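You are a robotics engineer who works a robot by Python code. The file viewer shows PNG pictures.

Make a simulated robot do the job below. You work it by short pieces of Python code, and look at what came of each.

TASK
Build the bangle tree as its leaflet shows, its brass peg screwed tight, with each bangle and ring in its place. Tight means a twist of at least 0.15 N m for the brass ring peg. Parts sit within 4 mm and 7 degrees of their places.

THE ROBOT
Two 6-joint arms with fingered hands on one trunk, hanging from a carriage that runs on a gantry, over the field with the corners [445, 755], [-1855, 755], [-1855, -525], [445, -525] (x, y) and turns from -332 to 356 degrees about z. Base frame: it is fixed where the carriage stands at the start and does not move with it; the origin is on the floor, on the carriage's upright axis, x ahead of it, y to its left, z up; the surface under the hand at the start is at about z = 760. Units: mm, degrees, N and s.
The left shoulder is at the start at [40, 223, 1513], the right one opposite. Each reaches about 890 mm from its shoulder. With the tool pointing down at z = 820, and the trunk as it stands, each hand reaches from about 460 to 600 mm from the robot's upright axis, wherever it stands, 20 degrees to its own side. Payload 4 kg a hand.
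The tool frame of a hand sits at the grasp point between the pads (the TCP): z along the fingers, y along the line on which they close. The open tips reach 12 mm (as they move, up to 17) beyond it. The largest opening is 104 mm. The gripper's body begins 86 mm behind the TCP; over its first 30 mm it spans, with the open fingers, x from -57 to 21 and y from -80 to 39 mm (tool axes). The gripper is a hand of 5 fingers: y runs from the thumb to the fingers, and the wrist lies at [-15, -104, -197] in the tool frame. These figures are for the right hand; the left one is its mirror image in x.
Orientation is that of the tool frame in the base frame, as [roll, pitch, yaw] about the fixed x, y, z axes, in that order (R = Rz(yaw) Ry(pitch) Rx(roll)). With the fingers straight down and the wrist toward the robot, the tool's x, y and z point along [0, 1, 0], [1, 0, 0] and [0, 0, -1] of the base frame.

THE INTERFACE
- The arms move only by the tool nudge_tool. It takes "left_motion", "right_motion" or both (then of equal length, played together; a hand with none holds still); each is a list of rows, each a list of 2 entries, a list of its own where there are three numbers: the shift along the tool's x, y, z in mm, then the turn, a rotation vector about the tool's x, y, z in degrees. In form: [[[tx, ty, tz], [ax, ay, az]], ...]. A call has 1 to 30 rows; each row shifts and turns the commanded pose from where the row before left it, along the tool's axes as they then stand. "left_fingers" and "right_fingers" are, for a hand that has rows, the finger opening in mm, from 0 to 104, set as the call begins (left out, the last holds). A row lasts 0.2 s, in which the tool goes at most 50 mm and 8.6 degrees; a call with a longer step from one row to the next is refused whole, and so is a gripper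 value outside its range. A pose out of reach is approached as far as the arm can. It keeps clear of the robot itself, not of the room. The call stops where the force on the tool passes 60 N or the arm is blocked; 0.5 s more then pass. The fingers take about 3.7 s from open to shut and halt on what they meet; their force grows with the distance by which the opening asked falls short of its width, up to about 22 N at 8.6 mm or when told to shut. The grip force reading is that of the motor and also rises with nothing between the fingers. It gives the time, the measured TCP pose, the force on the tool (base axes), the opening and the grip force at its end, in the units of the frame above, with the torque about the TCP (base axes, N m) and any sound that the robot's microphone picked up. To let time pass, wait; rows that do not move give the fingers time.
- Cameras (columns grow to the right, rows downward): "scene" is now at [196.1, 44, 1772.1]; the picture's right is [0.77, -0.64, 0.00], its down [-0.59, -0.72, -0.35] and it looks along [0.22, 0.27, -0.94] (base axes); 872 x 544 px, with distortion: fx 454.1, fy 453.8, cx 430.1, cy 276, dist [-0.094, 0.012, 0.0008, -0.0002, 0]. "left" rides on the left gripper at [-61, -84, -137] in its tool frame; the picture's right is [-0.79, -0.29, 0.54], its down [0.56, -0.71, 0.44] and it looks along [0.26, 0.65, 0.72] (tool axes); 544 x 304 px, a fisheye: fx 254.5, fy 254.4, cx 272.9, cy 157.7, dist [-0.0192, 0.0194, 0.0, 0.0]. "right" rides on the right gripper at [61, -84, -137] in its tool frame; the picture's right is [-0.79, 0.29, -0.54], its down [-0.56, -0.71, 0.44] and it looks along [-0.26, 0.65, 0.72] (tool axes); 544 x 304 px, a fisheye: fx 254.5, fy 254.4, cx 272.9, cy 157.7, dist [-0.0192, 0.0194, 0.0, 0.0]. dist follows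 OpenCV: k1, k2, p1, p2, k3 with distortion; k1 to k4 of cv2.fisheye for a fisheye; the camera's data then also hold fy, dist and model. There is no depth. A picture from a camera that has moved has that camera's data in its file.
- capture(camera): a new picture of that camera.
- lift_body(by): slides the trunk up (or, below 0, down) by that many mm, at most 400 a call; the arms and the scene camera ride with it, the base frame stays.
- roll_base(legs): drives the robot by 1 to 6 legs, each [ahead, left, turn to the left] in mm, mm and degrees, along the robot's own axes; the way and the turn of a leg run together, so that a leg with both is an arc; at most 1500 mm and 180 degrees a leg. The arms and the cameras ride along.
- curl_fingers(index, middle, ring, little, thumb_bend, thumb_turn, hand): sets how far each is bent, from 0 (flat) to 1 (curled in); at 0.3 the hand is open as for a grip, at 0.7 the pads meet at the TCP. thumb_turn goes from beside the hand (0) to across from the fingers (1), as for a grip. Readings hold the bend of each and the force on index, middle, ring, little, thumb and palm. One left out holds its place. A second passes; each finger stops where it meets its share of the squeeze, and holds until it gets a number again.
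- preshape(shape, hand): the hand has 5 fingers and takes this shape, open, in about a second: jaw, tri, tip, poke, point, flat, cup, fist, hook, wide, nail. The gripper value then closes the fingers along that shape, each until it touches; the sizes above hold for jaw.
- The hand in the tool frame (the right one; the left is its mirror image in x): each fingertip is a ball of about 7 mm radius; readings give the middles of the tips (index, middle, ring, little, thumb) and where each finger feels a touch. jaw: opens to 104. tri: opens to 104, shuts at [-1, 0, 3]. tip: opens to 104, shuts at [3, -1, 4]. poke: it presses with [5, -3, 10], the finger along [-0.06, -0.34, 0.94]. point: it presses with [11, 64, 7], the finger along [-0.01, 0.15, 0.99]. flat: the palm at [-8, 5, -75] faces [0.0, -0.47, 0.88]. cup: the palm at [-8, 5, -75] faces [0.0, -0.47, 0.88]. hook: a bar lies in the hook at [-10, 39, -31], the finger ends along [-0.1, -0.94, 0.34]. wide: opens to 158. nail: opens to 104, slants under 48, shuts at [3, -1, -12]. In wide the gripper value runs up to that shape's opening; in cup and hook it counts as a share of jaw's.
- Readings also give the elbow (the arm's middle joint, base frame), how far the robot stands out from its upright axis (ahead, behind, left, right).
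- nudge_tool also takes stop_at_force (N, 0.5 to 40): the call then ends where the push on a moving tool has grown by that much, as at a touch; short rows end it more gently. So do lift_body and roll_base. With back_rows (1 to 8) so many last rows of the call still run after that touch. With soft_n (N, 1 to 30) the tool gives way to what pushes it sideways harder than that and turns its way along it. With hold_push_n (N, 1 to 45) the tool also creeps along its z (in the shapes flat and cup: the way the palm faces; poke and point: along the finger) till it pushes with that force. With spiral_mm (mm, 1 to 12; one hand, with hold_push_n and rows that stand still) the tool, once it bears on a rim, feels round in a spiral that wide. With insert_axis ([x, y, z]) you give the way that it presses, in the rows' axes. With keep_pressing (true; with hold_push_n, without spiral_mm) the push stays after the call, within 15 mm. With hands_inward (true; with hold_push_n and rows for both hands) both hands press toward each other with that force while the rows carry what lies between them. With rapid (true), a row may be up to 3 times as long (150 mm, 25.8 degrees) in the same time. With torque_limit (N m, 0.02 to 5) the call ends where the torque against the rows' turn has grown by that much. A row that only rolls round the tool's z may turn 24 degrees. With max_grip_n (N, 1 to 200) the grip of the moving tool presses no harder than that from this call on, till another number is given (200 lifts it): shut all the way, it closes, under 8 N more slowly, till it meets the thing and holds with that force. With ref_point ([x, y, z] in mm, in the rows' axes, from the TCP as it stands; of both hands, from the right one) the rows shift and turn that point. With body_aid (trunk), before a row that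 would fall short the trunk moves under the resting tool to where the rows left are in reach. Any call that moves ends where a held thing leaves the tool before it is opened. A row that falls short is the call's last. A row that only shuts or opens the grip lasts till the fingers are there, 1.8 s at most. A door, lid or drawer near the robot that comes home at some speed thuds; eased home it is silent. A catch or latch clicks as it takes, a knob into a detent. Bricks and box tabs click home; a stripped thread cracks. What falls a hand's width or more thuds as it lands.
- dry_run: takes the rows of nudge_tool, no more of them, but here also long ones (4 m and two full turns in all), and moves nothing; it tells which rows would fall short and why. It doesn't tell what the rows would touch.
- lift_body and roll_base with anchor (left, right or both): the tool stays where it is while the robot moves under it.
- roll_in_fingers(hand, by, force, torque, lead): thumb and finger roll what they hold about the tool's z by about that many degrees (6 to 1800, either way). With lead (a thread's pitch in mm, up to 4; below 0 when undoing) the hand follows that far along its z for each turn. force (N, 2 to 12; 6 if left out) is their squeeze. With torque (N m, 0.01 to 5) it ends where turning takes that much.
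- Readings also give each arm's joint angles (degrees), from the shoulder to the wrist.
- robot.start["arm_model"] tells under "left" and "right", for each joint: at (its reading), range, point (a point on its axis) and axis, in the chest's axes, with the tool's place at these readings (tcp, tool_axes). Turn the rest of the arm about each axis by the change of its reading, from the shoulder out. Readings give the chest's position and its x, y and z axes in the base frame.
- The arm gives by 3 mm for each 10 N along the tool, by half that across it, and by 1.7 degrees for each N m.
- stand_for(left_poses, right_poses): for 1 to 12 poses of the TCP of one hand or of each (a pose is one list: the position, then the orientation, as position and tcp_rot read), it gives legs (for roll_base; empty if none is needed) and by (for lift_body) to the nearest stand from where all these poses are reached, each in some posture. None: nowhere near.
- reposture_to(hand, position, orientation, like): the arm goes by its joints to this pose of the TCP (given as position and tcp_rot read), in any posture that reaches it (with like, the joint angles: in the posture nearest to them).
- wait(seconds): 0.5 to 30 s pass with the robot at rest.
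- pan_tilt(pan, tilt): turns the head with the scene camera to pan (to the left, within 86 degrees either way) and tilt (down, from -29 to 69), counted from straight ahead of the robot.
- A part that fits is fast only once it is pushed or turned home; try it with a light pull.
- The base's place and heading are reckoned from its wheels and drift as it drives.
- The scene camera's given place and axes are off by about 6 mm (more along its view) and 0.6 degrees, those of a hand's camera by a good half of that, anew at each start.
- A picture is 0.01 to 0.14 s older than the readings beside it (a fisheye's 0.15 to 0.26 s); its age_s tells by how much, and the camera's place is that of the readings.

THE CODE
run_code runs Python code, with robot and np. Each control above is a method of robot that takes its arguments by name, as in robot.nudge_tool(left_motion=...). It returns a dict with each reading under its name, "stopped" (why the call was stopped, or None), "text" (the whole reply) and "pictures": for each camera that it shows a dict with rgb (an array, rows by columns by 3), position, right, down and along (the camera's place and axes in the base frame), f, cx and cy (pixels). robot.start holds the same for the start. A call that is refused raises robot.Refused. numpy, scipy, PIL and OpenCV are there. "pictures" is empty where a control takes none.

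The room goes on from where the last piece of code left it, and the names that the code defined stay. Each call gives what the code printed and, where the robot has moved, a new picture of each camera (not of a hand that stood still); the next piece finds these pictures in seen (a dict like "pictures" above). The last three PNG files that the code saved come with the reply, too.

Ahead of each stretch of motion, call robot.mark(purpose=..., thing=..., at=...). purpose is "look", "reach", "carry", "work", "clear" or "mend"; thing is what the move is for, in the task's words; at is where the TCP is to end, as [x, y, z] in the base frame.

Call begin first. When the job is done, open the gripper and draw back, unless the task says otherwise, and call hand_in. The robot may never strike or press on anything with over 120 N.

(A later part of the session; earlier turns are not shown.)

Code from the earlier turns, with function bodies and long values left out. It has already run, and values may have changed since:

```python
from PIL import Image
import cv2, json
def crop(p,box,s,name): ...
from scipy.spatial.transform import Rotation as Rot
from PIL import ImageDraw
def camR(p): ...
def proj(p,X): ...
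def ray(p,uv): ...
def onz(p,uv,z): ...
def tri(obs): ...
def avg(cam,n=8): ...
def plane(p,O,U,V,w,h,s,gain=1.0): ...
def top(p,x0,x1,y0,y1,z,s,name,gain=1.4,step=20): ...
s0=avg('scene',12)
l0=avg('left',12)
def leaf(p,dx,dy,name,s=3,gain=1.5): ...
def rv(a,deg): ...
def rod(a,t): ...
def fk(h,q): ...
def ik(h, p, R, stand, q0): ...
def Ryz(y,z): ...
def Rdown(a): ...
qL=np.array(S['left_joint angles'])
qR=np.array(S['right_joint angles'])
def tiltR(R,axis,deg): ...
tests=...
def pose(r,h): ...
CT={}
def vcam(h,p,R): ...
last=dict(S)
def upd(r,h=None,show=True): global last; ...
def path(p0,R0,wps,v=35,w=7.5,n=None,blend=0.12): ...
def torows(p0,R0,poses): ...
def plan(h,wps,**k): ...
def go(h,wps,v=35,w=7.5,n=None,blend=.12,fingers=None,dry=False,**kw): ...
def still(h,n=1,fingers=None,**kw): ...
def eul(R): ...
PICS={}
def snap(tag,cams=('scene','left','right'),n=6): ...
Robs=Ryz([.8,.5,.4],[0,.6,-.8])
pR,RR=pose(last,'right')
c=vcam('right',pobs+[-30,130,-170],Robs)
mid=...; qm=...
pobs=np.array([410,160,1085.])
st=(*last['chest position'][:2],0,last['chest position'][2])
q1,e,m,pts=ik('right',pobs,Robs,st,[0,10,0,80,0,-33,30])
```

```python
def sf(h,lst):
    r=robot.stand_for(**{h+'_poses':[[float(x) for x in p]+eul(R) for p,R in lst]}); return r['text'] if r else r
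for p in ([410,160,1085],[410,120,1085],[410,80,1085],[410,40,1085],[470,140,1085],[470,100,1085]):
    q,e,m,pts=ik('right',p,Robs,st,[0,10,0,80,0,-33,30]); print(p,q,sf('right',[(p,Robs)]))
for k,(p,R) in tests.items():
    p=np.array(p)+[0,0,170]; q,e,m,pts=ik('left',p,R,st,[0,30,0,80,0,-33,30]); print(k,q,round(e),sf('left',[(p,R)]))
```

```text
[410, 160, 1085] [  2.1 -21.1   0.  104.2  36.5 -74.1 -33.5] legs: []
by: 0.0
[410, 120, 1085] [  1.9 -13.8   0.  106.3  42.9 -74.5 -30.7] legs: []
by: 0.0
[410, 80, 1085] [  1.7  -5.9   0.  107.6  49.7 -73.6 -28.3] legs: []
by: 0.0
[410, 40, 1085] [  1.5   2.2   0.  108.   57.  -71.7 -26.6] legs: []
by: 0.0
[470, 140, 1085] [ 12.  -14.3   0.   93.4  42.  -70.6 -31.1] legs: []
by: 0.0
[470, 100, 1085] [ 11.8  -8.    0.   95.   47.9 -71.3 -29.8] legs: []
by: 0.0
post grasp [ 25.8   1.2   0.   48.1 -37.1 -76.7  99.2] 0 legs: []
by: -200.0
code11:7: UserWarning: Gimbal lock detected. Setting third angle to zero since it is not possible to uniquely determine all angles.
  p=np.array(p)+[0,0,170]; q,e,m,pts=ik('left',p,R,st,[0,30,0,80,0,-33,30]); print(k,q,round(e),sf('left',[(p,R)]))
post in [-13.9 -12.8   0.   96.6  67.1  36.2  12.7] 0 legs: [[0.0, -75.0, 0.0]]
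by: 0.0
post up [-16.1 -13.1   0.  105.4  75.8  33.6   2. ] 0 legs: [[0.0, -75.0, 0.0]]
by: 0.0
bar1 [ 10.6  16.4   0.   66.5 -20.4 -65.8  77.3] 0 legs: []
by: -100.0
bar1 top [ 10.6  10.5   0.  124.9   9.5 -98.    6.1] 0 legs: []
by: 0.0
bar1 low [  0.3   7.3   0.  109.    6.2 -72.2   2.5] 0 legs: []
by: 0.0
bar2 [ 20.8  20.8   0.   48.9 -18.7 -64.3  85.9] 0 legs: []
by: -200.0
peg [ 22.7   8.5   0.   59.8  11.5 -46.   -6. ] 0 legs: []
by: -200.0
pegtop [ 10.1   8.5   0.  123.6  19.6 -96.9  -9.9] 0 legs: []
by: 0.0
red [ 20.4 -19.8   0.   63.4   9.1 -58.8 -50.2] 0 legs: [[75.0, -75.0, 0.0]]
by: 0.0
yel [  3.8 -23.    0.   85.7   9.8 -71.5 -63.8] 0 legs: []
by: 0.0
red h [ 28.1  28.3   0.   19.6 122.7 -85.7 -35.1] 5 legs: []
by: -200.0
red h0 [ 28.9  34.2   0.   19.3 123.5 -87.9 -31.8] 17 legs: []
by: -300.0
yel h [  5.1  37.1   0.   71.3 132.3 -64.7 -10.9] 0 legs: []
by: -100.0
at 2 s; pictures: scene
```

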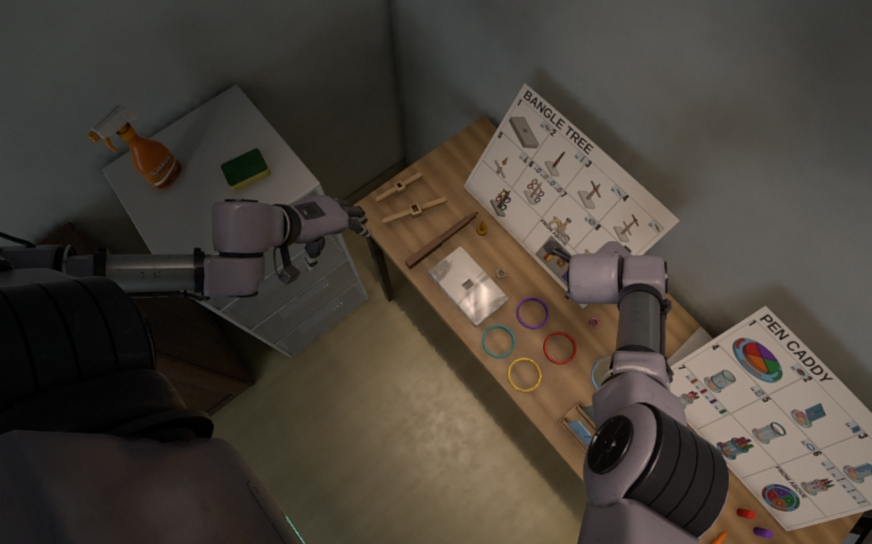

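```python
import warnings; warnings.filterwarnings('ignore')
def dev(h,qa,qb):
    ps=np.array([fk(h,qa+(qb-qa)*t)[0] for t in np.linspace(0,1,21)]); a,b=ps[0],ps[-1]; d=(b-a)/np.linalg.norm(b-a)
    t=np.clip((ps-a)@d,0,np.linalg.norm(b-a)); return np.linalg.norm(ps-a-t[:,None]*d,axis=1).max(), np.linalg.norm(ps-(a+np.linspace(0,1,21)[:,None]*(b-a)),axis=1).max(),ps[:,0].max()-60
for p,R in (([410,160,1085],Robs),([410,120,1085],Robs),([410,80,1085],Robs),([450,140,1085],Robs),([470,100,1085],Robs),([420,100,1085],Rdown(40)),([420,100,1085],Rdown(0))):
    q,e,m,pts=ik('right',p,R,st,[0,10,0,80,0,-33,30]); print(p,q,dev('right',qR,q))
for a in (0,15,25):
    Rpg=rv([0,1,0],a)@Rdown(90); Rpi=rv([0,1,0],-90)@Rpg; print(a,Rpg[:,2],Rpi[:,2])
    rows=torows(*pose(last,'left'),[(np.array([465,520,1040.]),Rpg),(np.array([465,520,942.]),Rpg),(np.array([465,520,1100.]),Rpg),(np.array([420,393,1100.]),Rpi),(np.array([420,393,1060.]),Rpi)])
    print(robot.dry_run(left_motion=rows)['text'])
    print(ik('left',[465,520,1100],Rpg,st,[0,30,0,80,0,-33,30])[:3],ik('left',[420,393,1060],Rpi,st,[0,30,0,80,-60,-33,130])[:3],ik('left',[420,393,1060],Rpi,st,[0,30,0,80,60,33,0])[:3])
```

```text
[410, 160, 1085] [  2.1 -21.1   0.  104.2  36.5 -74.1 -33.5] (np.float64(162.72900089339888), np.float64(178.63809056496228), np.float64(646.0344711174612))
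[410, 120, 1085] [  1.9 -13.8   0.  106.3  42.9 -74.5 -30.7] (np.float64(155.93263650489726), np.float64(179.5639623393353), np.float64(656.8018293945088))
[410, 80, 1085] [  1.7  -5.9   0.  107.6  49.7 -73.6 -28.3] (np.float64(156.58252842141866), np.float64(180.63598836153483), np.float64(666.8176219250134))
[450, 140, 1085] [  8.7 -15.3   0.   97.6  41.1 -71.9 -31.2] (np.float64(162.8520356520025), np.float64(172.74561114287997), np.float64(660.0322222188097))
[470, 100, 1085] [ 11.8  -8.    0.   95.   47.9 -71.3 -29.8] (np.float64(165.0911419599984), np.float64(172.02327466251407), np.float64(673.6767621337243))
[420, 100, 1085] [ 10.7 -23.    0.  102.5   8.3 -87.5 -40.5] (np.float64(189.51847950276937), np.float64(217.56088316007015), np.float64(659.5786062019322))
[420, 100, 1085] [  9.  -23.    0.  101.4  -4.2 -79.   -6.3] (np.float64(170.11984065885318), np.float64(207.3632661756613), np.float64(657.0103081106412))
0 [ 0.  0. -1.] [ 1.  0. -0.]
left hand would fall short: row 4, 5 (row 4: joint 6 at its end (1 is at the shoulder); short by 25.0 mm and 16.0 degrees; another posture of the arm reaches the last pose; with body_aid the robot looks for a place from which the rows are in reach)
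left fingertips at the last pose, as now bent (base frame): [[423.0, 450.0, 1070.0], [424.0, 451.0, 1049.0], [420.0, 451.0, 1028.0], [402.0, 447.0, 1004.0], [422.0, 333.0, 1059.0]]
(array([  25. ,    1.8,    0. ,   79. ,  -36.1, -100.9,   81.2]), np.float64(2.1335461082814798e-13), np.float64(14.06344967774362)) (array([-15.1,  -9.7,   0. ,  91.7, -89.4, -34.2, 172. ]), np.float64(68.72846950735122), np.float64(2.842170943040401e-14)) (array([-13.5, -12.8,   0. ,  95.2,  66. ,  36.7,  14.2]), np.float64(1.2918357995810474e-13), np.float64(10.249359510325998))
15 [-0.3  0.  -1. ] [ 1.   0.  -0.3]
left hand would fall short: row 4, 5 (row 4: the arm would meet the robot's body; short by 55.0 mm and 37.0 degrees; another posture of the arm reaches the last pose; with body_aid the robot looks for a place from which the rows are in reach)
left fingertips at the last pose, as now bent (base frame): [[426.0, 450.0, 1069.0], [422.0, 451.0, 1048.0], [412.0, 451.0, 1029.0], [389.0, 447.0, 1010.0], [422.0, 333.0, 1058.0]]
(array([  34. ,    1.6,    0. ,   63.4,  -37.9, -107.3,   75.5]), np.float64(4.271279331589128e-13), np.float64(7.725976701016521)) (array([-14.5, -10.2,   0. ,  88.7, -92.8, -36.6, 172. ]), np.float64(21.437554895387635), np.float64(2.842170943040401e-14)) (array([-16.2,  -8.5,   0. , 107.6, 103.4,  37.5, -27.2]), np.float64(2.2243076114206448e-13), np.float64(14.518044347005912))
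25 [-0.4  0.  -0.9] [ 0.9  0.  -0.4]
left hand would fall short: row 2, 4, 5 (row 2: joint 3 at its end (1 is at the shoulder); short by 37.0 mm and 0.0 degrees; another posture of the arm reaches the last pose; with body_aid the robot looks for a place from which the rows are in reach)
left fingertips at the last pose, as now bent (base frame): [[428.0, 450.0, 1068.0], [420.0, 451.0, 1048.0], [407.0, 451.0, 1031.0], [381.0, 447.0, 1017.0], [422.0, 333.0, 1058.0]]
(array([  40.6,    1.5,    0. ,   49.9,  -39. , -109.5,   73.2]), np.float64(1.0110667154328001e-12), np.float64(5.513306909368126)) (array([-13.9, -11.9,   0. ,  88.9, -88.9, -38.4, 163.7]), np.float64(2.6281622549777545e-13), np.float64(8.2833370690675)) (array([-15.5,  -6.1,   0. , 112. , 120.2,  45.1, -47.2]), np.float64(1.5821073008607599e-12), np.float64(16.85814097320996))
at 2 s; pictures: scene
```

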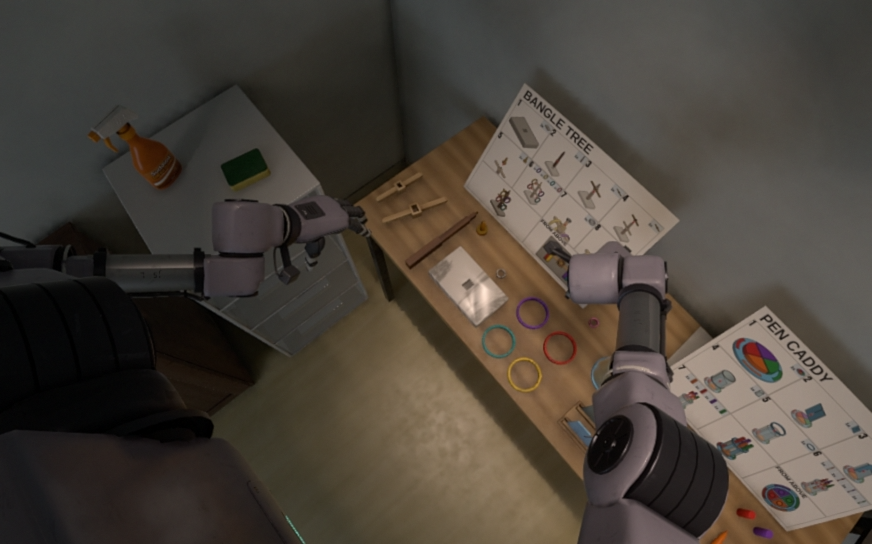

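```python
for a in (-10,0,10,20):
    Rpg=rv([0,1,0],a)@Rdown(-90); Rpi=rv([0,1,0],-90)@Rpg; print(a,Rpg[:,2],Rpi[:,2])
    seq=[(np.array([455,520,1040.]),Rpg),(np.array([455,520,942.]),Rpg),(np.array([455,520,1050.]),Rpg),(np.array([420,393,1110.]),Rpi),(np.array([420,393,1050.]),Rpi)]
    print(robot.dry_run(left_motion=torows(*pose(last,'left'),seq))['text'].split('\n')[0])
    q=qL
    for p,R in seq:
        q,e,m,pts=ik('left',p,R,st,q); print('   ',q,round(e),round(m),pts[3])
```

```text
-10 [ 0.2  0.  -1. ] [1.  0.  0.2]
left hand would fall short: row 4, 5 (row 4: joint 6 at its end (1 is at the shoulder); short by 23.0 mm and 15.0 degrees; another posture of the arm reaches the last pose; with body_aid the robot looks for a place from which the rows are in reach)
    [-66.  134.9   0.  103.9  62.3  18.1 -14.5] 80 0 [ 214.1  596.4 1584.7]
    [-66.  135.6   0.  109.3  85.4  13.8 -38.3] 159 0 [ 216.8  593.4 1585.9]
    [-66.  134.2   0.  102.3  55.7  19.6  -8.4] 73 0 [ 211.2  599.5 1583.4]
    [ -66.   125.3    0.   128.5   99.8   57.4 -118.4] 122 0 [ 173.9  633.5 1566.8]
    [ -66.   123.4    0.   127.3   99.4   50.1 -117.1] 165 0 [ 165.2  640.  1562.9]
0 [ 0.  0. -1.] [ 1.  0. -0.]
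left hand would fall short: row 2, 3, 4, 5 (row 2: the arm is stretched; short by 13.0 mm and 0.0 degrees; another posture of the arm reaches the last pose; with body_aid the robot looks for a place from which the rows are in reach)
    [-66.  133.3   0.   97.6  33.1  22.7  17.4] 94 0 [ 207.8  603.1 1581.9]
    [-66.  137.1   0.  109.2  81.4  11.6 -29. ] 167 0 [ 222.4  587.  1588.4]
    [-66.  133.4   0.   95.4  28.6  25.5  22.1] 87 0 [ 208.3  602.6 1582.1]
    [ -66.   130.2    0.   128.6  105.5   57.2 -113. ] 103 0 [ 195.   615.6 1576.2]
    [ -66.   128.6    0.   127.1  104.8   49.9 -111.3] 146 0 [ 188.1  621.8 1573.1]
10 [-0.2  0.  -1. ] [ 1.   0.  -0.2]
left hand would fall short: row 2, 3 (row 2: the arm is stretched; short by 71.0 mm and 0.0 degrees; another posture of the arm reaches the last pose; with body_aid the robot looks for a place from which the rows are in reach)
    [-66.  134.5   0.   92.   17.5  29.9  37.6] 109 0 [ 212.3  598.3 1583.9]
    [-66.  138.5   0.  109.3  78.8   9.8 -21.3] 179 0 [ 227.4  580.9 1590.6]
    [-66.  134.9   0.   90.8  16.5  31.7  39. ] 102 0 [ 213.9  596.6 1584.6]
    [ -18.7   30.1    0.   115.6   93.1  -27.5 -149.6] 0 22 [ -86.7  525.3 1221.7]
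    [ -15.7   26.4    0.   103.2  106.4  -31.7 -168.3] 0 4 [ -74.6  505.5 1208.5]
20 [-0.3  0.  -0.9] [ 0.9  0.  -0.3]
left hand would fall short: row 1, 2, 3 (row 1: the arm is stretched; short by 15.0 mm and 5.0 degrees; another posture of the arm reaches the last pose; with body_aid the robot looks for a place from which the rows are in reach)
    [-66.  136.    0.   88.8  10.6  35.3  49.3] 125 0 [ 218.1  591.9 1586.5]
    [-66.  139.7   0.  109.7  77.5   8.4 -15. ] 194 0 [ 232.   575.1 1592.6]
    [-66.  136.4   0.   87.7  10.3  37.1  50.1] 119 0 [ 219.7  590.1 1587.2]
    [ -17.2   28.2    0.   119.3   72.6  -35.1 -124.7] 0 25 [ -81.1  515.2 1214.8]
    [ -15.5   24.4    0.   108.8   82.5  -35.4 -140.6] 0 31 [ -74.5  495.  1203.4]
at 2 s; pictures: scene
```

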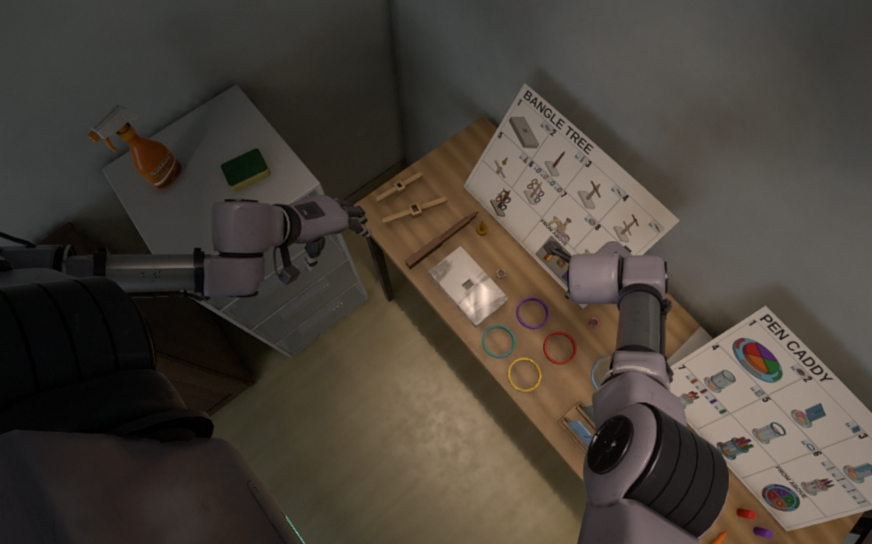

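```python
def track(h,q,wps,st,verbose=True):
    p,R,_=fk(h,q); Rc=rv([0,0,1],st[2]); p=Rc@p+[st[0],st[1],st[3]]; R=Rc@R; out=[]
    for w in wps:
        em,mm,sg=0,99,99
        for pp,RR in path(p,R,[w],v=60,w=15):
            q,e,m,pts=ik(h,pp,RR,st,q); em=max(em,e); mm=min(mm,m); sg=min(sg,abs(q[5]))
        p,R=pp,RR; out.append((em,mm,q.copy()))
        if verbose: print('   ',np.array(w[0]),q,'err',round(em),'marg',round(mm),'sing',round(sg),'elb',pts[3],'wr',pts[5])
    return out
for stt in [(-60,130,0,1300),(-60,130,0,1260),(-30,230,0,1320)]:
  for a in (0,8):
    Rpg=rv([0,1,0],a)@Rdown(-90); Rpi=rv([0,1,0],-90)@Rpg; print(stt,a)
    track('left',qL,[([455,520,870],Rpg),([455,520,772],Rpg),([455,520,880],Rpg),([420,393,930],Rpi),([420,393,880],Rpi),([400,500,950],Rdown(0)),([412,638,772],Rdown(72)),([420,435,1020],Rdown(0))],stt)
```

```text
(-60, 130, 0, 1300) 0
    [455 520 870] [  32.3   27.5    0.    69.6   62.  -106.7  -89.1] err 0 marg 8 sing 32 elb [ 168.7  511.7 1058. ] wr [ 470.   624.4 1067.2]
    [455 520 772] [  37.4   22.4    0.    44.2   53.2  -94.7 -106.3] err 0 marg 11 sing 95 elb [ 197.5  484.  1065.8] wr [470.  624.4 969.2]
    [455 520 880] [  32.3   28.     0.    71.2   62.9 -107.6  -87.6] err 0 marg 7 sing 99 elb [ 168.   514.4 1059.3] wr [ 470.   624.4 1077.2]
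    [420 393 930] [ -19.4   34.9    0.   115.9  115.2  -22.4 -172. ] err 3 marg 0 sing 22 elb [ -85.1  550.1 1023.8] wr [223.1 495.6 948.7]
    [420 393 880] [ -17.8   28.9    0.   109.9  109.5  -26.8 -172. ] err 15 marg 0 sing 25 elb [ -83.5  519.1 1003.8] wr [224.5 490.4 913.8]
    [400 500 950] [ -0.3  32.1   0.  124.8  25.2 -83.6  17.8] err 5 marg 0 sing 16 elb [   9.   536.1 1008.5] wr [ 295.6  515.  1147.2]
    [412 638 772] [  9.2  18.2   0.   76.4 -17.5 -73.7  74.2] err 0 marg 22 sing 74 elb [ 62.1 460.4 982.1] wr [365.5 543.3 969.2]
    [ 420  435 1020] [  16.    11.3    0.   127.9   11.  -106.2    7.2] err 0 marg 9 sing 75 elb [102.  420.4 983.9] wr [ 315.6  450.  1217.2]
(-60, 130, 0, 1300) 8
    [455 520 870] [  39.6   24.5    0.    57.7   56.  -111.7  -89.9] err 0 marg 3 sing 32 elb [ 203.1  495.5 1078. ] wr [ 497.3  624.4 1063.2]
    [455 520 772] [  51.3   20.     0.    19.    44.7  -92.  -111.5] err 6 marg 7 sing 92 elb [ 251.3  470.8 1121.4] wr [490.4 620.8 969. ]
    [455 520 880] [  69.    21.4    0.     2.    39.4  -98.9 -112.6] err 21 marg 0 sing 90 elb [ 290.   478.6 1213.4] wr [ 522.7  637.1 1060.7]
    [420 393 930] [ -19.9   32.8    0.   120.6   90.3  -24.6 -144.6] err 167 marg 0 sing 25 elb [ -89.7  539.5 1017.7] wr [226.8 497.4 972.3]
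    [420 393 880] [ -18.    29.5    0.   111.2  102.9  -27.9 -161.5] err 0 marg 10 sing 26 elb [ -83.5  522.7 1005.9] wr [226.8 497.4 922.3]
    [400 500 950] [ -0.3  32.1   0.  124.8  25.2 -83.6  17.8] err 0 marg 17 sing 23 elb [   9.   536.1 1008.5] wr [ 295.6  515.  1147.2]
    [412 638 772] [  9.2  18.2   0.   76.4 -17.5 -73.7  74.2] err 0 marg 22 sing 74 elb [ 62.1 460.4 982.1] wr [365.5 543.3 969.2]
    [ 420  435 1020] [  16.    11.3    0.   127.9   11.  -106.2    7.2] err 0 marg 9 sing 75 elb [102.  420.4 983.9] wr [ 315.6  450.  1217.2]
(-60, 130, 0, 1260) 0
    [455 520 870] [  32.8   29.5    0.    75.6   65.6 -110.3  -83.4] err 0 marg 5 sing 31 elb [ 167.5  522.5 1024.5] wr [ 470.   624.4 1067.2]
    [455 520 772] [  33.7   24.5    0.    57.4   56.8 -100.5  -98.3] err 0 marg 7 sing 99 elb [ 179.2  495.5 1016.3] wr [470.  624.4 969.2]
    [455 520 880] [  33.    30.     0.    76.9   66.6 -111.1  -82. ] err 0 marg 4 sing 99 elb [ 167.8  525.1 1026.6] wr [ 470.   624.4 1077.2]
    [420 393 930] [ -20.7   39.6    0.   122.5  110.3  -17.6 -162.8] err 0 marg 9 sing 18 elb [ -85.5  572.2 1001.1] wr [222.8 497.4 945. ]
    [420 393 880] [ -19.1   33.6    0.   114.7  113.9  -23.4 -172. ] err 5 marg 0 sing 21 elb [-85.3 543.2 979.1] wr [223.4 494.5 901.4]
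    [400 500 950] [  2.8  36.4   0.  128.6  29.4 -88.6  21.7] err 0 marg 7 sing 17 elb [ 23.7 557.  984.7] wr [ 295.6  515.  1147.2]
    [412 638 772] [  8.9  20.    0.   83.8 -15.2 -80.6  71.9] err 0 marg 17 sing 81 elb [ 59.9 470.6 945.1] wr [365.5 543.3 969.2]
    [ 420  435 1020] [  21.7   11.9    0.   129.7   12.5 -113.6    8.3] err 0 marg 1 sing 82 elb [132.8 423.9 958.4] wr [ 315.6  450.  1217.2]
(-60, 130, 0, 1260) 8
    [455 520 870] [  38.5   26.7    0.    66.2   61.1 -115.   -83.1] err 4 marg 0 sing 32 elb [ 194.9  507.7 1038.1] wr [ 493.4  625.6 1061.8]
    [455 520 772] [  43.8   21.7    0.    40.    49.6 -102.9 -101.1] err 0 marg 2 sing 99 elb [ 223.1  480.5 1050.2] wr [497.3 624.4 965.2]
    [455 520 880] [  37.7   27.6    0.    68.9   63.1 -115.   -81.1] err 8 marg 0 sing 99 elb [ 190.5  512.6 1037.4] wr [ 489.6  626.5 1071. ]
    [420 393 930] [ -20.7   35.5    0.   126.9   79.2  -23.3 -130.4] err 0 marg 2 sing 23 elb [-90.5 552.9 987.2] wr [226.8 497.4 972.3]
    [420 393 880] [ -19.6   32.2    0.   118.8   93.   -25.1 -148.1] err 0 marg 21 sing 24 elb [-88.9 536.2 975.3] wr [226.8 497.4 922.3]
    [400 500 950] [  2.8  36.4   0.  128.6  29.4 -88.6  21.7] err 0 marg 12 sing 23 elb [ 23.7 557.  984.7] wr [ 295.6  515.  1147.2]
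    [412 638 772] [  8.9  20.    0.   83.8 -15.2 -80.6  71.9] err 0 marg 17 sing 81 elb [ 59.9 470.6 945.1] wr [365.5 543.3 969.2]
    [ 420  435 1020] [  21.7   11.9    0.   129.7   12.5 -113.6    8.3] err 0 marg 1 sing 82 elb [132.8 423.9 958.4] wr [ 315.6  450.  1217.2]
(-30, 230, 0, 1320) 0
    [455 520 870] [  21.3   18.6    0.    88.2   57.1 -105.9  -78.3] err 0 marg 9 sing 34 elb [ 156.9  562.8 1027.2] wr [ 470.   624.4 1067.2]
    [455 520 772] [ 22.4  14.6   0.   69.3  50.5 -94.9 -92.7] err 0 marg 12 sing 95 elb [ 165.   539.8 1023.7] wr [470.  624.4 969.2]
    [455 520 880] [  21.5   19.     0.    89.7   58.  -106.9  -76.9] err 0 marg 8 sing 99 elb [ 157.6  565.3 1028.5] wr [ 470.   624.4 1077.2]
    [420 393 930] [ -23.1    8.9    0.   120.9   86.7  -33.2 -166.3] err 0 marg 6 sing 33 elb [-95.6 506.  995.4] wr [222.8 497.4 945. ]
    [420 393 880] [ -21.6    8.1    0.   113.5   90.4  -33.8 -172. ] err 11 marg 0 sing 33 elb [-87.2 501.7 992.1] wr [224.4 495.9 909.1]
    [400 500 950] [ -0.5  -0.2   0.  129.7  -0.2 -92.2  -0.1] err 0 marg 1 sing 26 elb [ 37.2 451.8 975.6] wr [ 295.6  515.  1147.2]
    [412 638 772] [  2.8   5.6   0.   84.  -30.3 -76.4  76.8] err 0 marg 17 sing 75 elb [ 57.3 486.6 979.4] wr [365.5 543.3 969.2]
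    [ 420  435 1020] [  12.6  -21.6    0.   129.   -20.1 -102.3  -13.7] err 0 marg 1 sing 77 elb [ 109.5  326.2 1014.5] wr [ 315.6  450.  1217.2]
(-30, 230, 0, 1320) 8
    [455 520 870] [  26.7   16.7    0.    79.9   55.3 -111.6  -76.7] err 0 marg 3 sing 34 elb [ 185.   551.7 1039. ] wr [ 497.3  624.4 1063.2]
    [455 520 772] [ 29.2  13.2   0.   58.2  47.7 -99.  -91.9] err 0 marg 6 sing 99 elb [ 199.8  531.5 1042.2] wr [497.3 624.4 965.2]
    [455 520 880] [  26.8   17.1    0.    81.6   56.3 -112.6  -75.2] err 0 marg 2 sing 99 elb [ 185.3  554.  1040. ] wr [ 497.3  624.4 1073.2]
    [420 393 930] [ -22.7    5.1    0.   124.9   68.3  -38.8 -146.9] err 0 marg 6 sing 39 elb [-94.4 483.5 992.1] wr [226.8 497.4 972.3]
    [420 393 880] [ -21.7    6.5    0.   115.7   79.5  -35.9 -159.4] err 0 marg 13 sing 36 elb [-88.2 491.9 991.1] wr [226.8 497.4 922.3]
    [400 500 950] [ -0.5  -0.2   0.  129.7  -0.2 -92.2  -0.1] err 0 marg 8 sing 33 elb [ 37.2 451.8 975.6] wr [ 295.6  515.  1147.2]
    [412 638 772] [  2.8   5.6   0.   84.  -30.3 -76.4  76.8] err 0 marg 17 sing 75 elb [ 57.3 486.6 979.4] wr [365.5 543.3 969.2]
    [ 420  435 1020] [  12.6  -21.6    0.   129.   -20.1 -102.3  -13.7] err 0 marg 1 sing 77 elb [ 109.5  326.2 1014.5] wr [ 315.6  450.  1217.2]
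at 2 s; pictures: none, as the robot has not moved
```

```python
done=False
for p in ([430,150,1145],[430,110,1145],[420,60,1145],[380,0,1145]):
    q1,e,m,pts=ik('right',p,Robs,st,[0,10,0,80,0,-33,30]); print(p,q1,e,dev('right',qR,q1))
    try:
        robot.mark(purpose='reach',thing='bangles (right hand waits beside them, clear of the leaflet)',at=p)
        upd(robot.reposture_to(hand='right',position=p,orientation=eul(Robs),like=[float(x) for x in q1])); done=True; break
    except robot.Refused as ex: print(ex)
```

```text
[430, 150, 1145] [  7.1 -21.5   0.  109.3  34.1 -81.2 -26.4] 3.120101830871806e-11 (np.float64(197.73458963021199), np.float64(199.53547376419178), np.float64(662.4800166242164))
it found no way there; nothing moved
[430, 110, 1145] [  7.  -13.4   0.  111.4  41.2 -81.  -22.9] 2.0153695614299964e-13 (np.float64(194.56262156231506), np.float64(198.8903032847695), np.float64(674.3598894084085))
it found no way there; nothing moved
[420, 60, 1145] [  5.1  -2.6   0.  114.6  50.6 -79.1 -19.1] 3.2229045912849326e-13 (np.float64(193.1828239631922), np.float64(199.893454885563), np.float64(686.6921512739236))
t 5.4 stopped: None
  left position=[214.4, 540.3, 1023.4] tcp_rot=[180.0, 0.1, 90.0] ft_force=[0.6, 0.8, 1.4] moment=[-0.04, 0.04, 0.01] opening=103.7 grasp_force=0.1 finger forces=[0.0, 0.0, 0.0, 0.0, 0.1, 0.1] joint angles=[-51.1, 50.8, 0.0, 122.0, 2.7, -33.2, 48.5]
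  right position=[420.1, 59.9, 1145.2] tcp_rot=[155.1, -28.0, 134.9] ft_force=[0.2, 0.8, 0.2] moment=[-0.02, -0.02, 0.0] opening=103.7 grasp_force=0.1 finger forces=[0.0, 0.0, 0.0, 0.0, 0.0, 0.0] joint angles=[4.9, -2.5, 0.0, 114.8, 50.8, -79.1, -19.0]
at 5 s; pictures: scene, right
```

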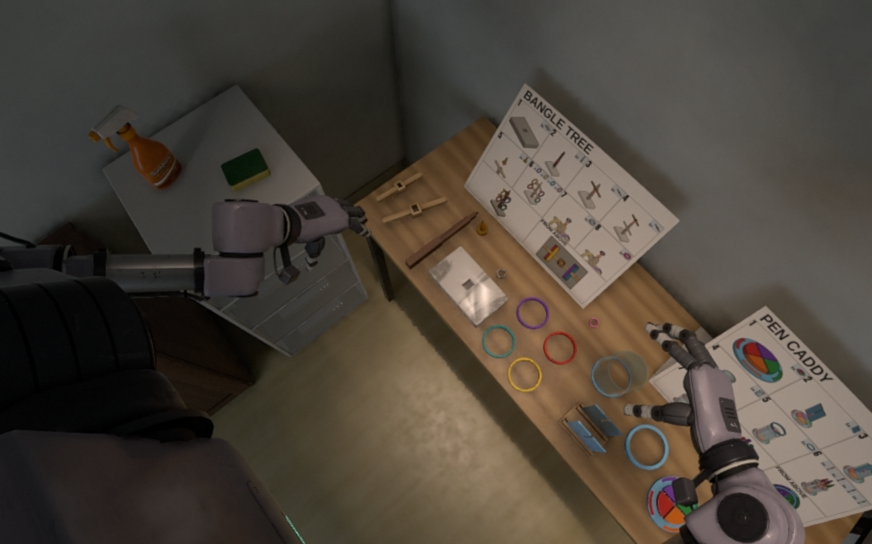

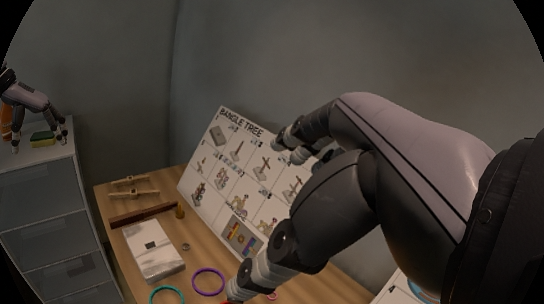

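```python
snap('2',('scene','right'))
def go2(wl,wr,dry=False,lf=None,rf=None,v=35,w=7.5,**kw):
    n=max(len(plan('left',wl,v=v,w=w)),len(plan('right',wr,v=v,w=w)))
    a=dict(left_motion=plan('left',wl,n=n,v=v,w=w),right_motion=plan('right',wr,n=n,v=v,w=w))
    if dry: print(n,robot.dry_run(**a)['text']); return
    if lf is not None: a['left_fingers']=lf
    if rf is not None: a['right_fingers']=rf
    return upd(robot.nudge_tool(**a,**kw))
Rpg=rv([0,1,0],8)@Rdown(-90); Rpi=rv([0,1,0],-90)@Rpg
go2([([422,520,1085],Rpg)],[([450,160,1150],Robs)],dry=True)
track('left',qL,[([422,520,855],Rpg),([422,520,772],Rpg),([422,520,850],Rpg),([420,393,900],Rpi),([420,393,845],Rpi)],(-60,130,0,1284))
seq=[(np.array(p)+[0,0,230.],R) for p,R in [([422,520,855],Rpg),([422,520,772],Rpg),([422,520,850],Rpg),([420,393,900],Rpi),([420,393,843],Rpi)]]
print(robot.dry_run(left_motion=torows(*pose(last,'left'),seq))['text'].split('\n')[0])
crop(PICS['s2'],(540,330,700,480),6,'a.png'); crop(l0,(400,0,544,110),6,'b.png')
```

```text
14 right hand would fall short: row 6, 7, 8, 9, 10, 11, 12, 13 (row 6: the arm would meet the robot's body; short by 3.0 mm and 0.0 degrees; another posture of the arm reaches the last pose; with body_aid the robot looks for a place from which the rows are in reach)
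left fingertips at the last pose, as now bent (base frame): [[411.0, 461.0, 1083.0], [432.0, 460.0, 1079.0], [453.0, 460.0, 1080.0], [479.0, 464.0, 1094.0], [422.0, 578.0, 1082.0]]
right fingertips at the last pose, as now bent (base frame): [[488.0, 198.0, 1175.0], [502.0, 186.0, 1164.0], [516.0, 171.0, 1158.0], [527.0, 143.0, 1159.0], [404.0, 132.0, 1126.0]]
    [422 520 855] [  30.9   28.     0.    71.1   63.3 -112.8  -83.6] err 0 marg 2 sing 31 elb [ 161.9  514.5 1038.7] wr [ 464.3  624.4 1048.2]
    [422 520 772] [  34.1   23.4    0.    51.7   54.  -103.3  -97.9] err 0 marg 4 sing 99 elb [ 182.1  489.5 1039.3] wr [464.3 624.4 965.2]
    [422 520 850] [  30.9   27.7    0.    70.3   62.7 -112.4  -84.4] err 0 marg 3 sing 99 elb [ 162.4  513.  1038. ] wr [ 464.3  624.4 1043.2]
    [420 393 900] [ -19.4   31.9    0.   118.1   94.   -25.4 -149.5] err 0 marg 8 sing 25 elb [-88.6 534.9 998.4] wr [226.8 497.4 942.3]
    [420 393 845] [ -17.    28.3    0.   107.2  107.1  -29.5 -167.4] err 0 marg 5 sing 27 elb [-79.6 516.  985.3] wr [226.8 497.4 887.3]
every row is in reach
at 5 s; pictures: scene, a.png, b.png
```

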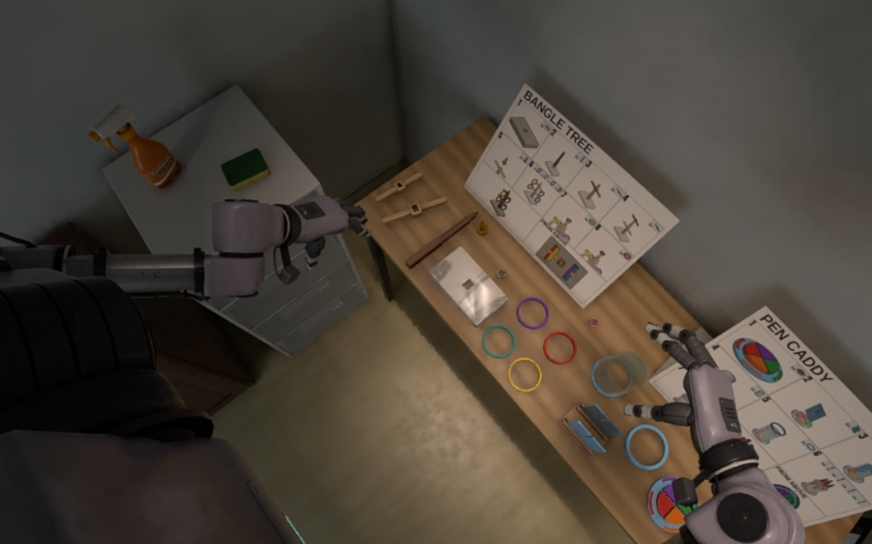

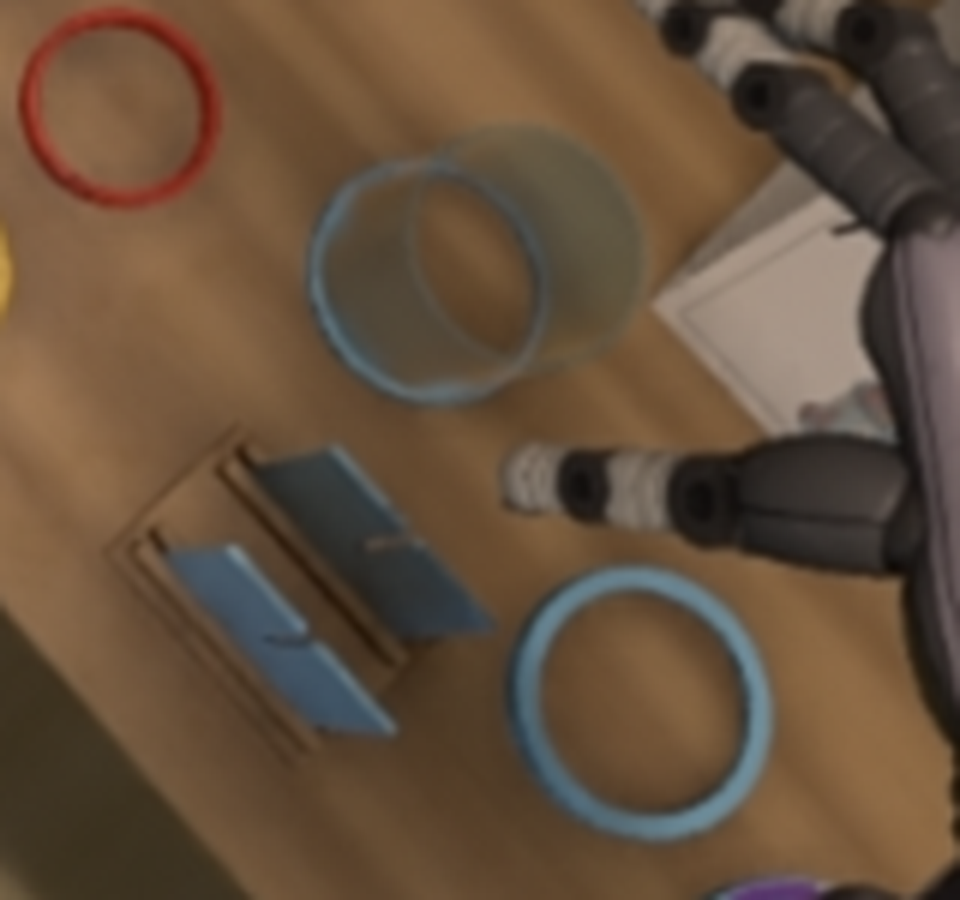

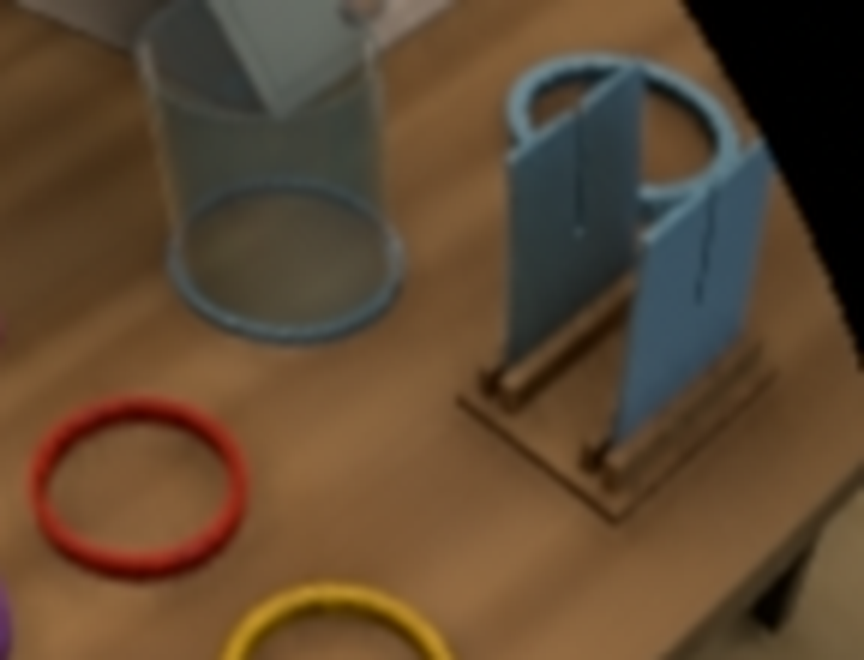

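```python
robot.mark(purpose='reach',thing='post of the bangle tree',at=[422,520,772])
upd(robot.preshape(shape='tri',hand='left'),'left')
Rpre=rv([0,1,0],5)@Rdown(-90)
go2([([422,520,1085],Rpre)],[([460,100,1175],Robs)],lf=44)
print(last['left_fingertips'])
snap('3')
upd(robot.lift_body(by=-230))
print(last['chest position'])
snap('4')
crop(PICS['l3'],(0,0,544,304),2.5,'a.png');crop(PICS['l4'],(0,0,544,304),2.5,'b.png')
```

```text
t 6.3 stopped: None
  left position=[214.4, 540.2, 1023.5] tcp_rot=[180.0, 0.1, 90.0] ft_force=[-0.4, 0.1, -1.2] moment=[-0.01, 0.03, 0.0] opening=103.7 grasp_force=0.0 finger forces=[0.1, 0.0, 0.0, 0.0, 0.1, 0.1] joint angles=[-51.1, 50.8, 0.0, 122.0, 2.6, -33.2, 48.6]
t 9.5 stopped: None
  left position=[421.2, 519.1, 1085.2] tcp_rot=[179.9, 4.9, -0.2] ft_force=[0.4, 0.5, 0.2] moment=[-0.02, 0.03, 0.03] opening=43.4 grasp_force=0.1 finger forces=[0.1, 0.1, 0.0, 0.0, 0.1, 0.0] joint angles=[28.1, 29.4, 0.0, 75.5, 65.7, -110.5, -83.4]
  right position=[460.4, 101.4, 1175.5] tcp_rot=[155.2, -27.8, 134.9] ft_force=[-0.2, -0.1, 0.0] moment=[0.02, -0.03, -0.01] opening=103.7 grasp_force=0.0 finger forces=[0.0, 0.0, 0.0, 0.0, 0.1, 0.0] joint angles=[13.2, -11.0, 0.0, 109.5, 42.2, -82.9, -18.7]
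  > left joints allow a turn about the tool's z of: [0.0, -200.0]
  > right joints allow a turn about the tool's z of: [0.0, -80.0]
[[-7.9, 29.0, 3.9], [10.2, 28.9, 4.2], [26.9, -7.4, -55.1], [42.0, -9.8, -62.6], [-0.1, -29.6, 2.6]]
t 12.7 stopped: None
  left position=[420.9, 520.1, 854.6] tcp_rot=[179.9, 4.8, 0.1] ft_force=[1.1, 0.0, -0.1] moment=[0.01, 0.0, 0.03] opening=43.4 grasp_force=0.1 finger forces=[0.0, 0.1, 0.1, 0.0, 0.0, 0.0] joint angles=[28.0, 29.5, 0.0, 75.9, 65.7, -110.5, -83.1]
  right position=[460.4, 101.4, 945.5] tcp_rot=[155.2, -27.8, 134.8] ft_force=[-0.1, -0.1, -1.1] moment=[-0.03, 0.01, 0.03] opening=103.7 grasp_force=0.0 finger forces=[0.0, 0.1, 0.1, 0.0, 0.1, 0.0] joint angles=[13.2, -11.1, 0.0, 109.7, 42.1, -83.1, -18.5]
[-58.5, 130.3, 1282.8]
at 13 s; pictures: scene, right, left, a.png, b.png
```

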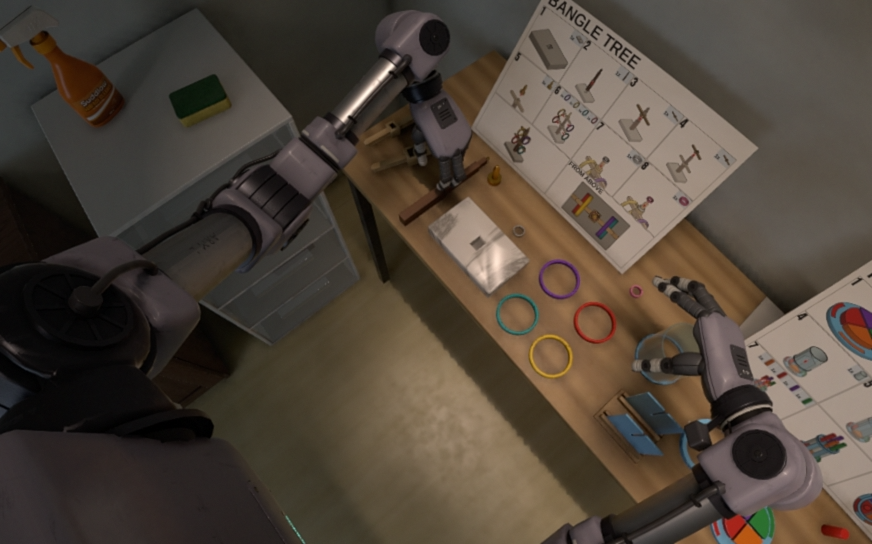

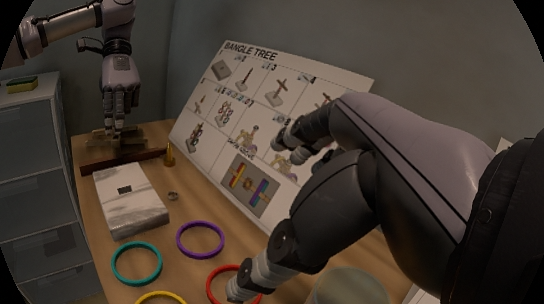

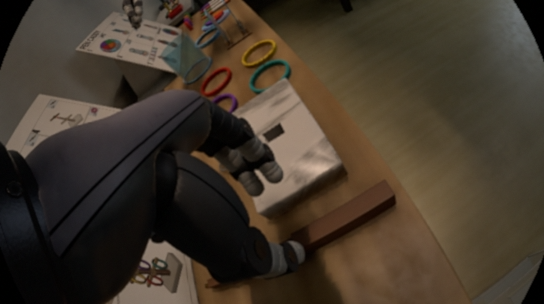

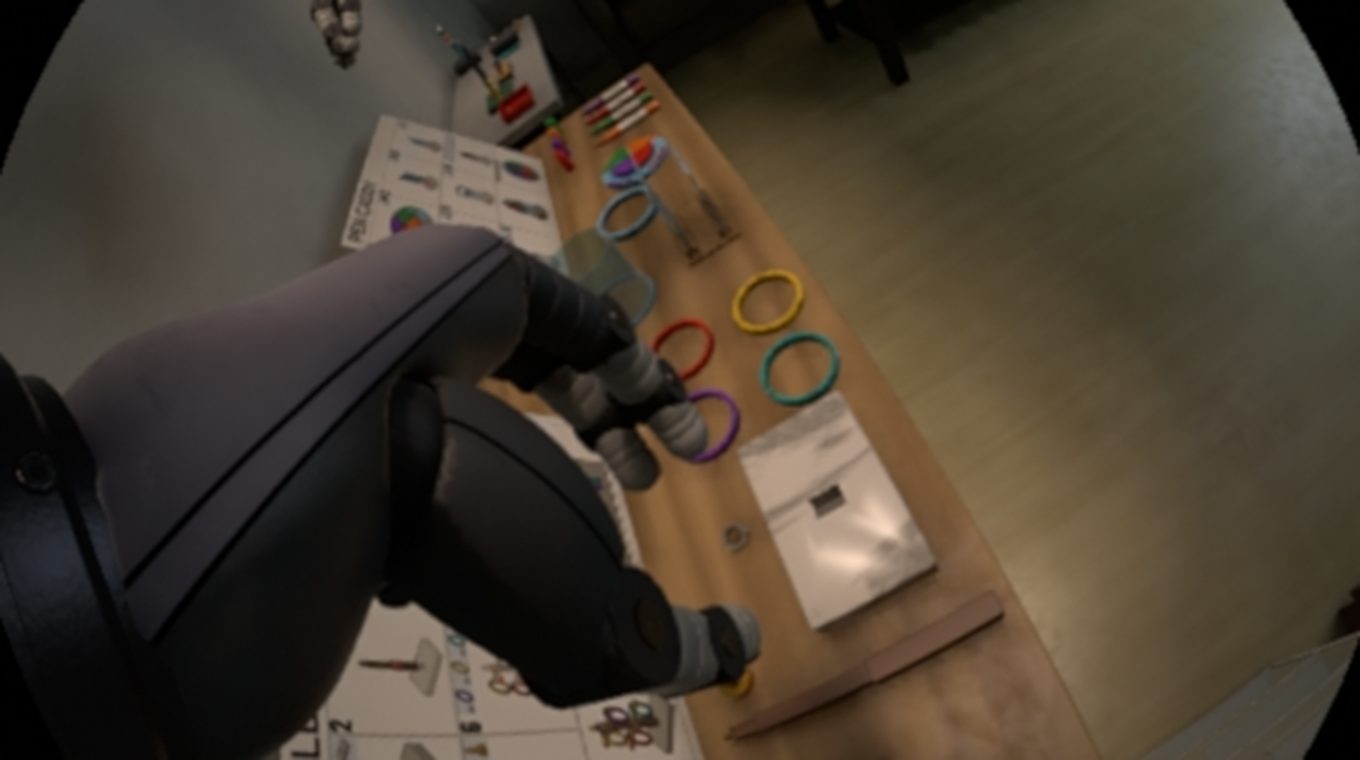

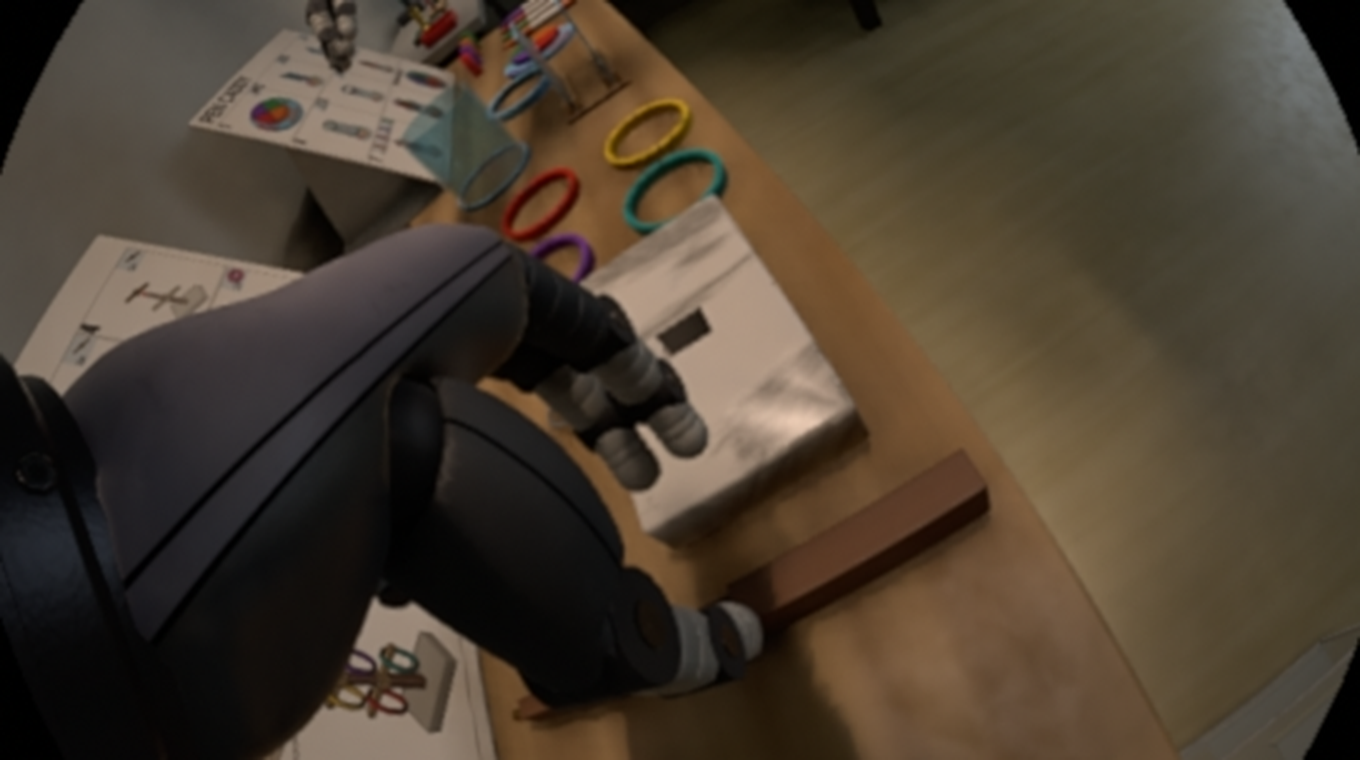

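```python
np.set_printoptions(precision=2)
for k,p in PICS.items():
    h=p['cam']
    if h=='scene': print(k,p['position'],p['position']-p['state']['chest position'],np.degrees(Rot.from_matrix(camR(p).T@camR(s0)).as_rotvec()))
    else:
        a,R=pose(p['state'],h); print(k,R.T@(p['position']-a),np.degrees(Rot.from_matrix((camR(p)@R).T@CT[h][1]).as_rotvec()))
def tile(items,name,cols=3,size=440,gain=1.5,draw=None):
    # items: (pic or key,cu,cv,half)
    rows=(len(items)+cols-1)//cols; W=Image.new('RGB',(cols*size,rows*size))
    for i,(k,cu,cv,hf) in enumerate(items):
        p=PICS[k] if isinstance(k,str) else k; cu,cv=int(round(cu)),int(round(cv)); s=size/(2*hf)
        g=(np.arange(size)+.5)/s-hf; U,V=np.meshgrid(cu+g,cv+g)
        src=p.get('f32',p['rgb'].astype(np.float32))
        im=Image.fromarray(np.clip(cv2.remap(src,U.astype(np.float32),V.astype(np.float32),cv2.INTER_CUBIC)*gain,0,255).astype(np.uint8)); d=ImageDraw.Draw(im)
        stp=5 if hf<=16 else (10 if hf<=50 else 20)
        for u in range((cu-hf)//stp*stp+stp,cu+hf,stp): x=(u-cu+hf)*s; d.line((x,0,x,6),fill=(0,255,255)); d.text((x-8,7),str(u),fill=(0,255,255))
        for v in range((cv-hf)//stp*stp+stp,cv+hf,stp): y=(v-cv+hf)*s; d.line((0,y,6,y),fill=(0,255,255)); d.text((8,y-5),str(v),fill=(0,255,255))
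        if draw: draw(k,d,lambda uv:(np.atleast_2d(uv)-[cu-hf,cv-hf])*s-.5)
        d.text((size-130,size-14),f"{k if isinstance(k,str) else ''} ({cu},{cv}) x{s:.2f}",fill=(255,255,0))
        W.paste(im,((i%cols)*size,(i//cols)*size))
    W.save(name)
its=[]
for k,hf in (('s0',55),('s2',55),('s4',80),('l0',88),('l1',80),('l3',80),('l4',110),('r2',55),('r4',55)):
    u=proj(PICS[k],[430,440,775])[0]; its.append((k,u[0],u[1],hf))
print([(k,round(a),round(b),c) for k,a,b,c in its])
tile(its,'a.png')
```

```text
s0 [ 196.1   44.  1772.1] [195.8  43.4 258.3] [ 0. -0. -0.]
l0 [ -61.94  -87.   -137.29] [-0. -0. -0.]
r0 [  61.65  -85.23 -137.55] [-0. -0.  0.]
s1 [ 137.   174.  1772.1] [197.2  44.3 258.6] [0.01 0.01 0.02]
l1 [ -62.44  -84.4  -135.19] [ 0.03 -0.07  0.09]
r1 [  60.58  -84.23 -136.15] [-0.03 -0.03 -0.08]
s2 [ 136.8  174.3 1772.1] [197.2  44.3 258.6] [ 0.   -0.    0.02]
r2 [  62.87  -84.83 -136.75] [-0.3   0.35 -0.15]
s3 [ 136.8  174.4 1772.2] [197.1  44.4 258.6] [ 0.   -0.01  0.02]
l3 [ -63.28  -84.48 -136.54] [ 0.02 -0.03  0.09]
r3 [  60.97  -85.48 -137.21] [-0.03  0.18 -0.27]
s4 [ 136.6  174.3 1541.4] [195.1  44.  258.6] [-0.01  0.02  0.02]
l4 [ -61.75  -82.74 -139.67] [ 0.18 -0.13  0.17]
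r4 [  61.45  -83.88 -137.19] [ 0.03  0.19 -0.26]
[('s0', 401, 244, 55), ('s2', 455, 268, 55), ('s4', 461, 224, 80), ('l0', 309, 184, 88), ('l1', 353, 123, 80), ('l3', 336, 229, 80), ('l4', 282, 178, 110), ('r2', 149, 234, 55), ('r4', 126, 178, 55)]
at 13 s; pictures: a.png
```

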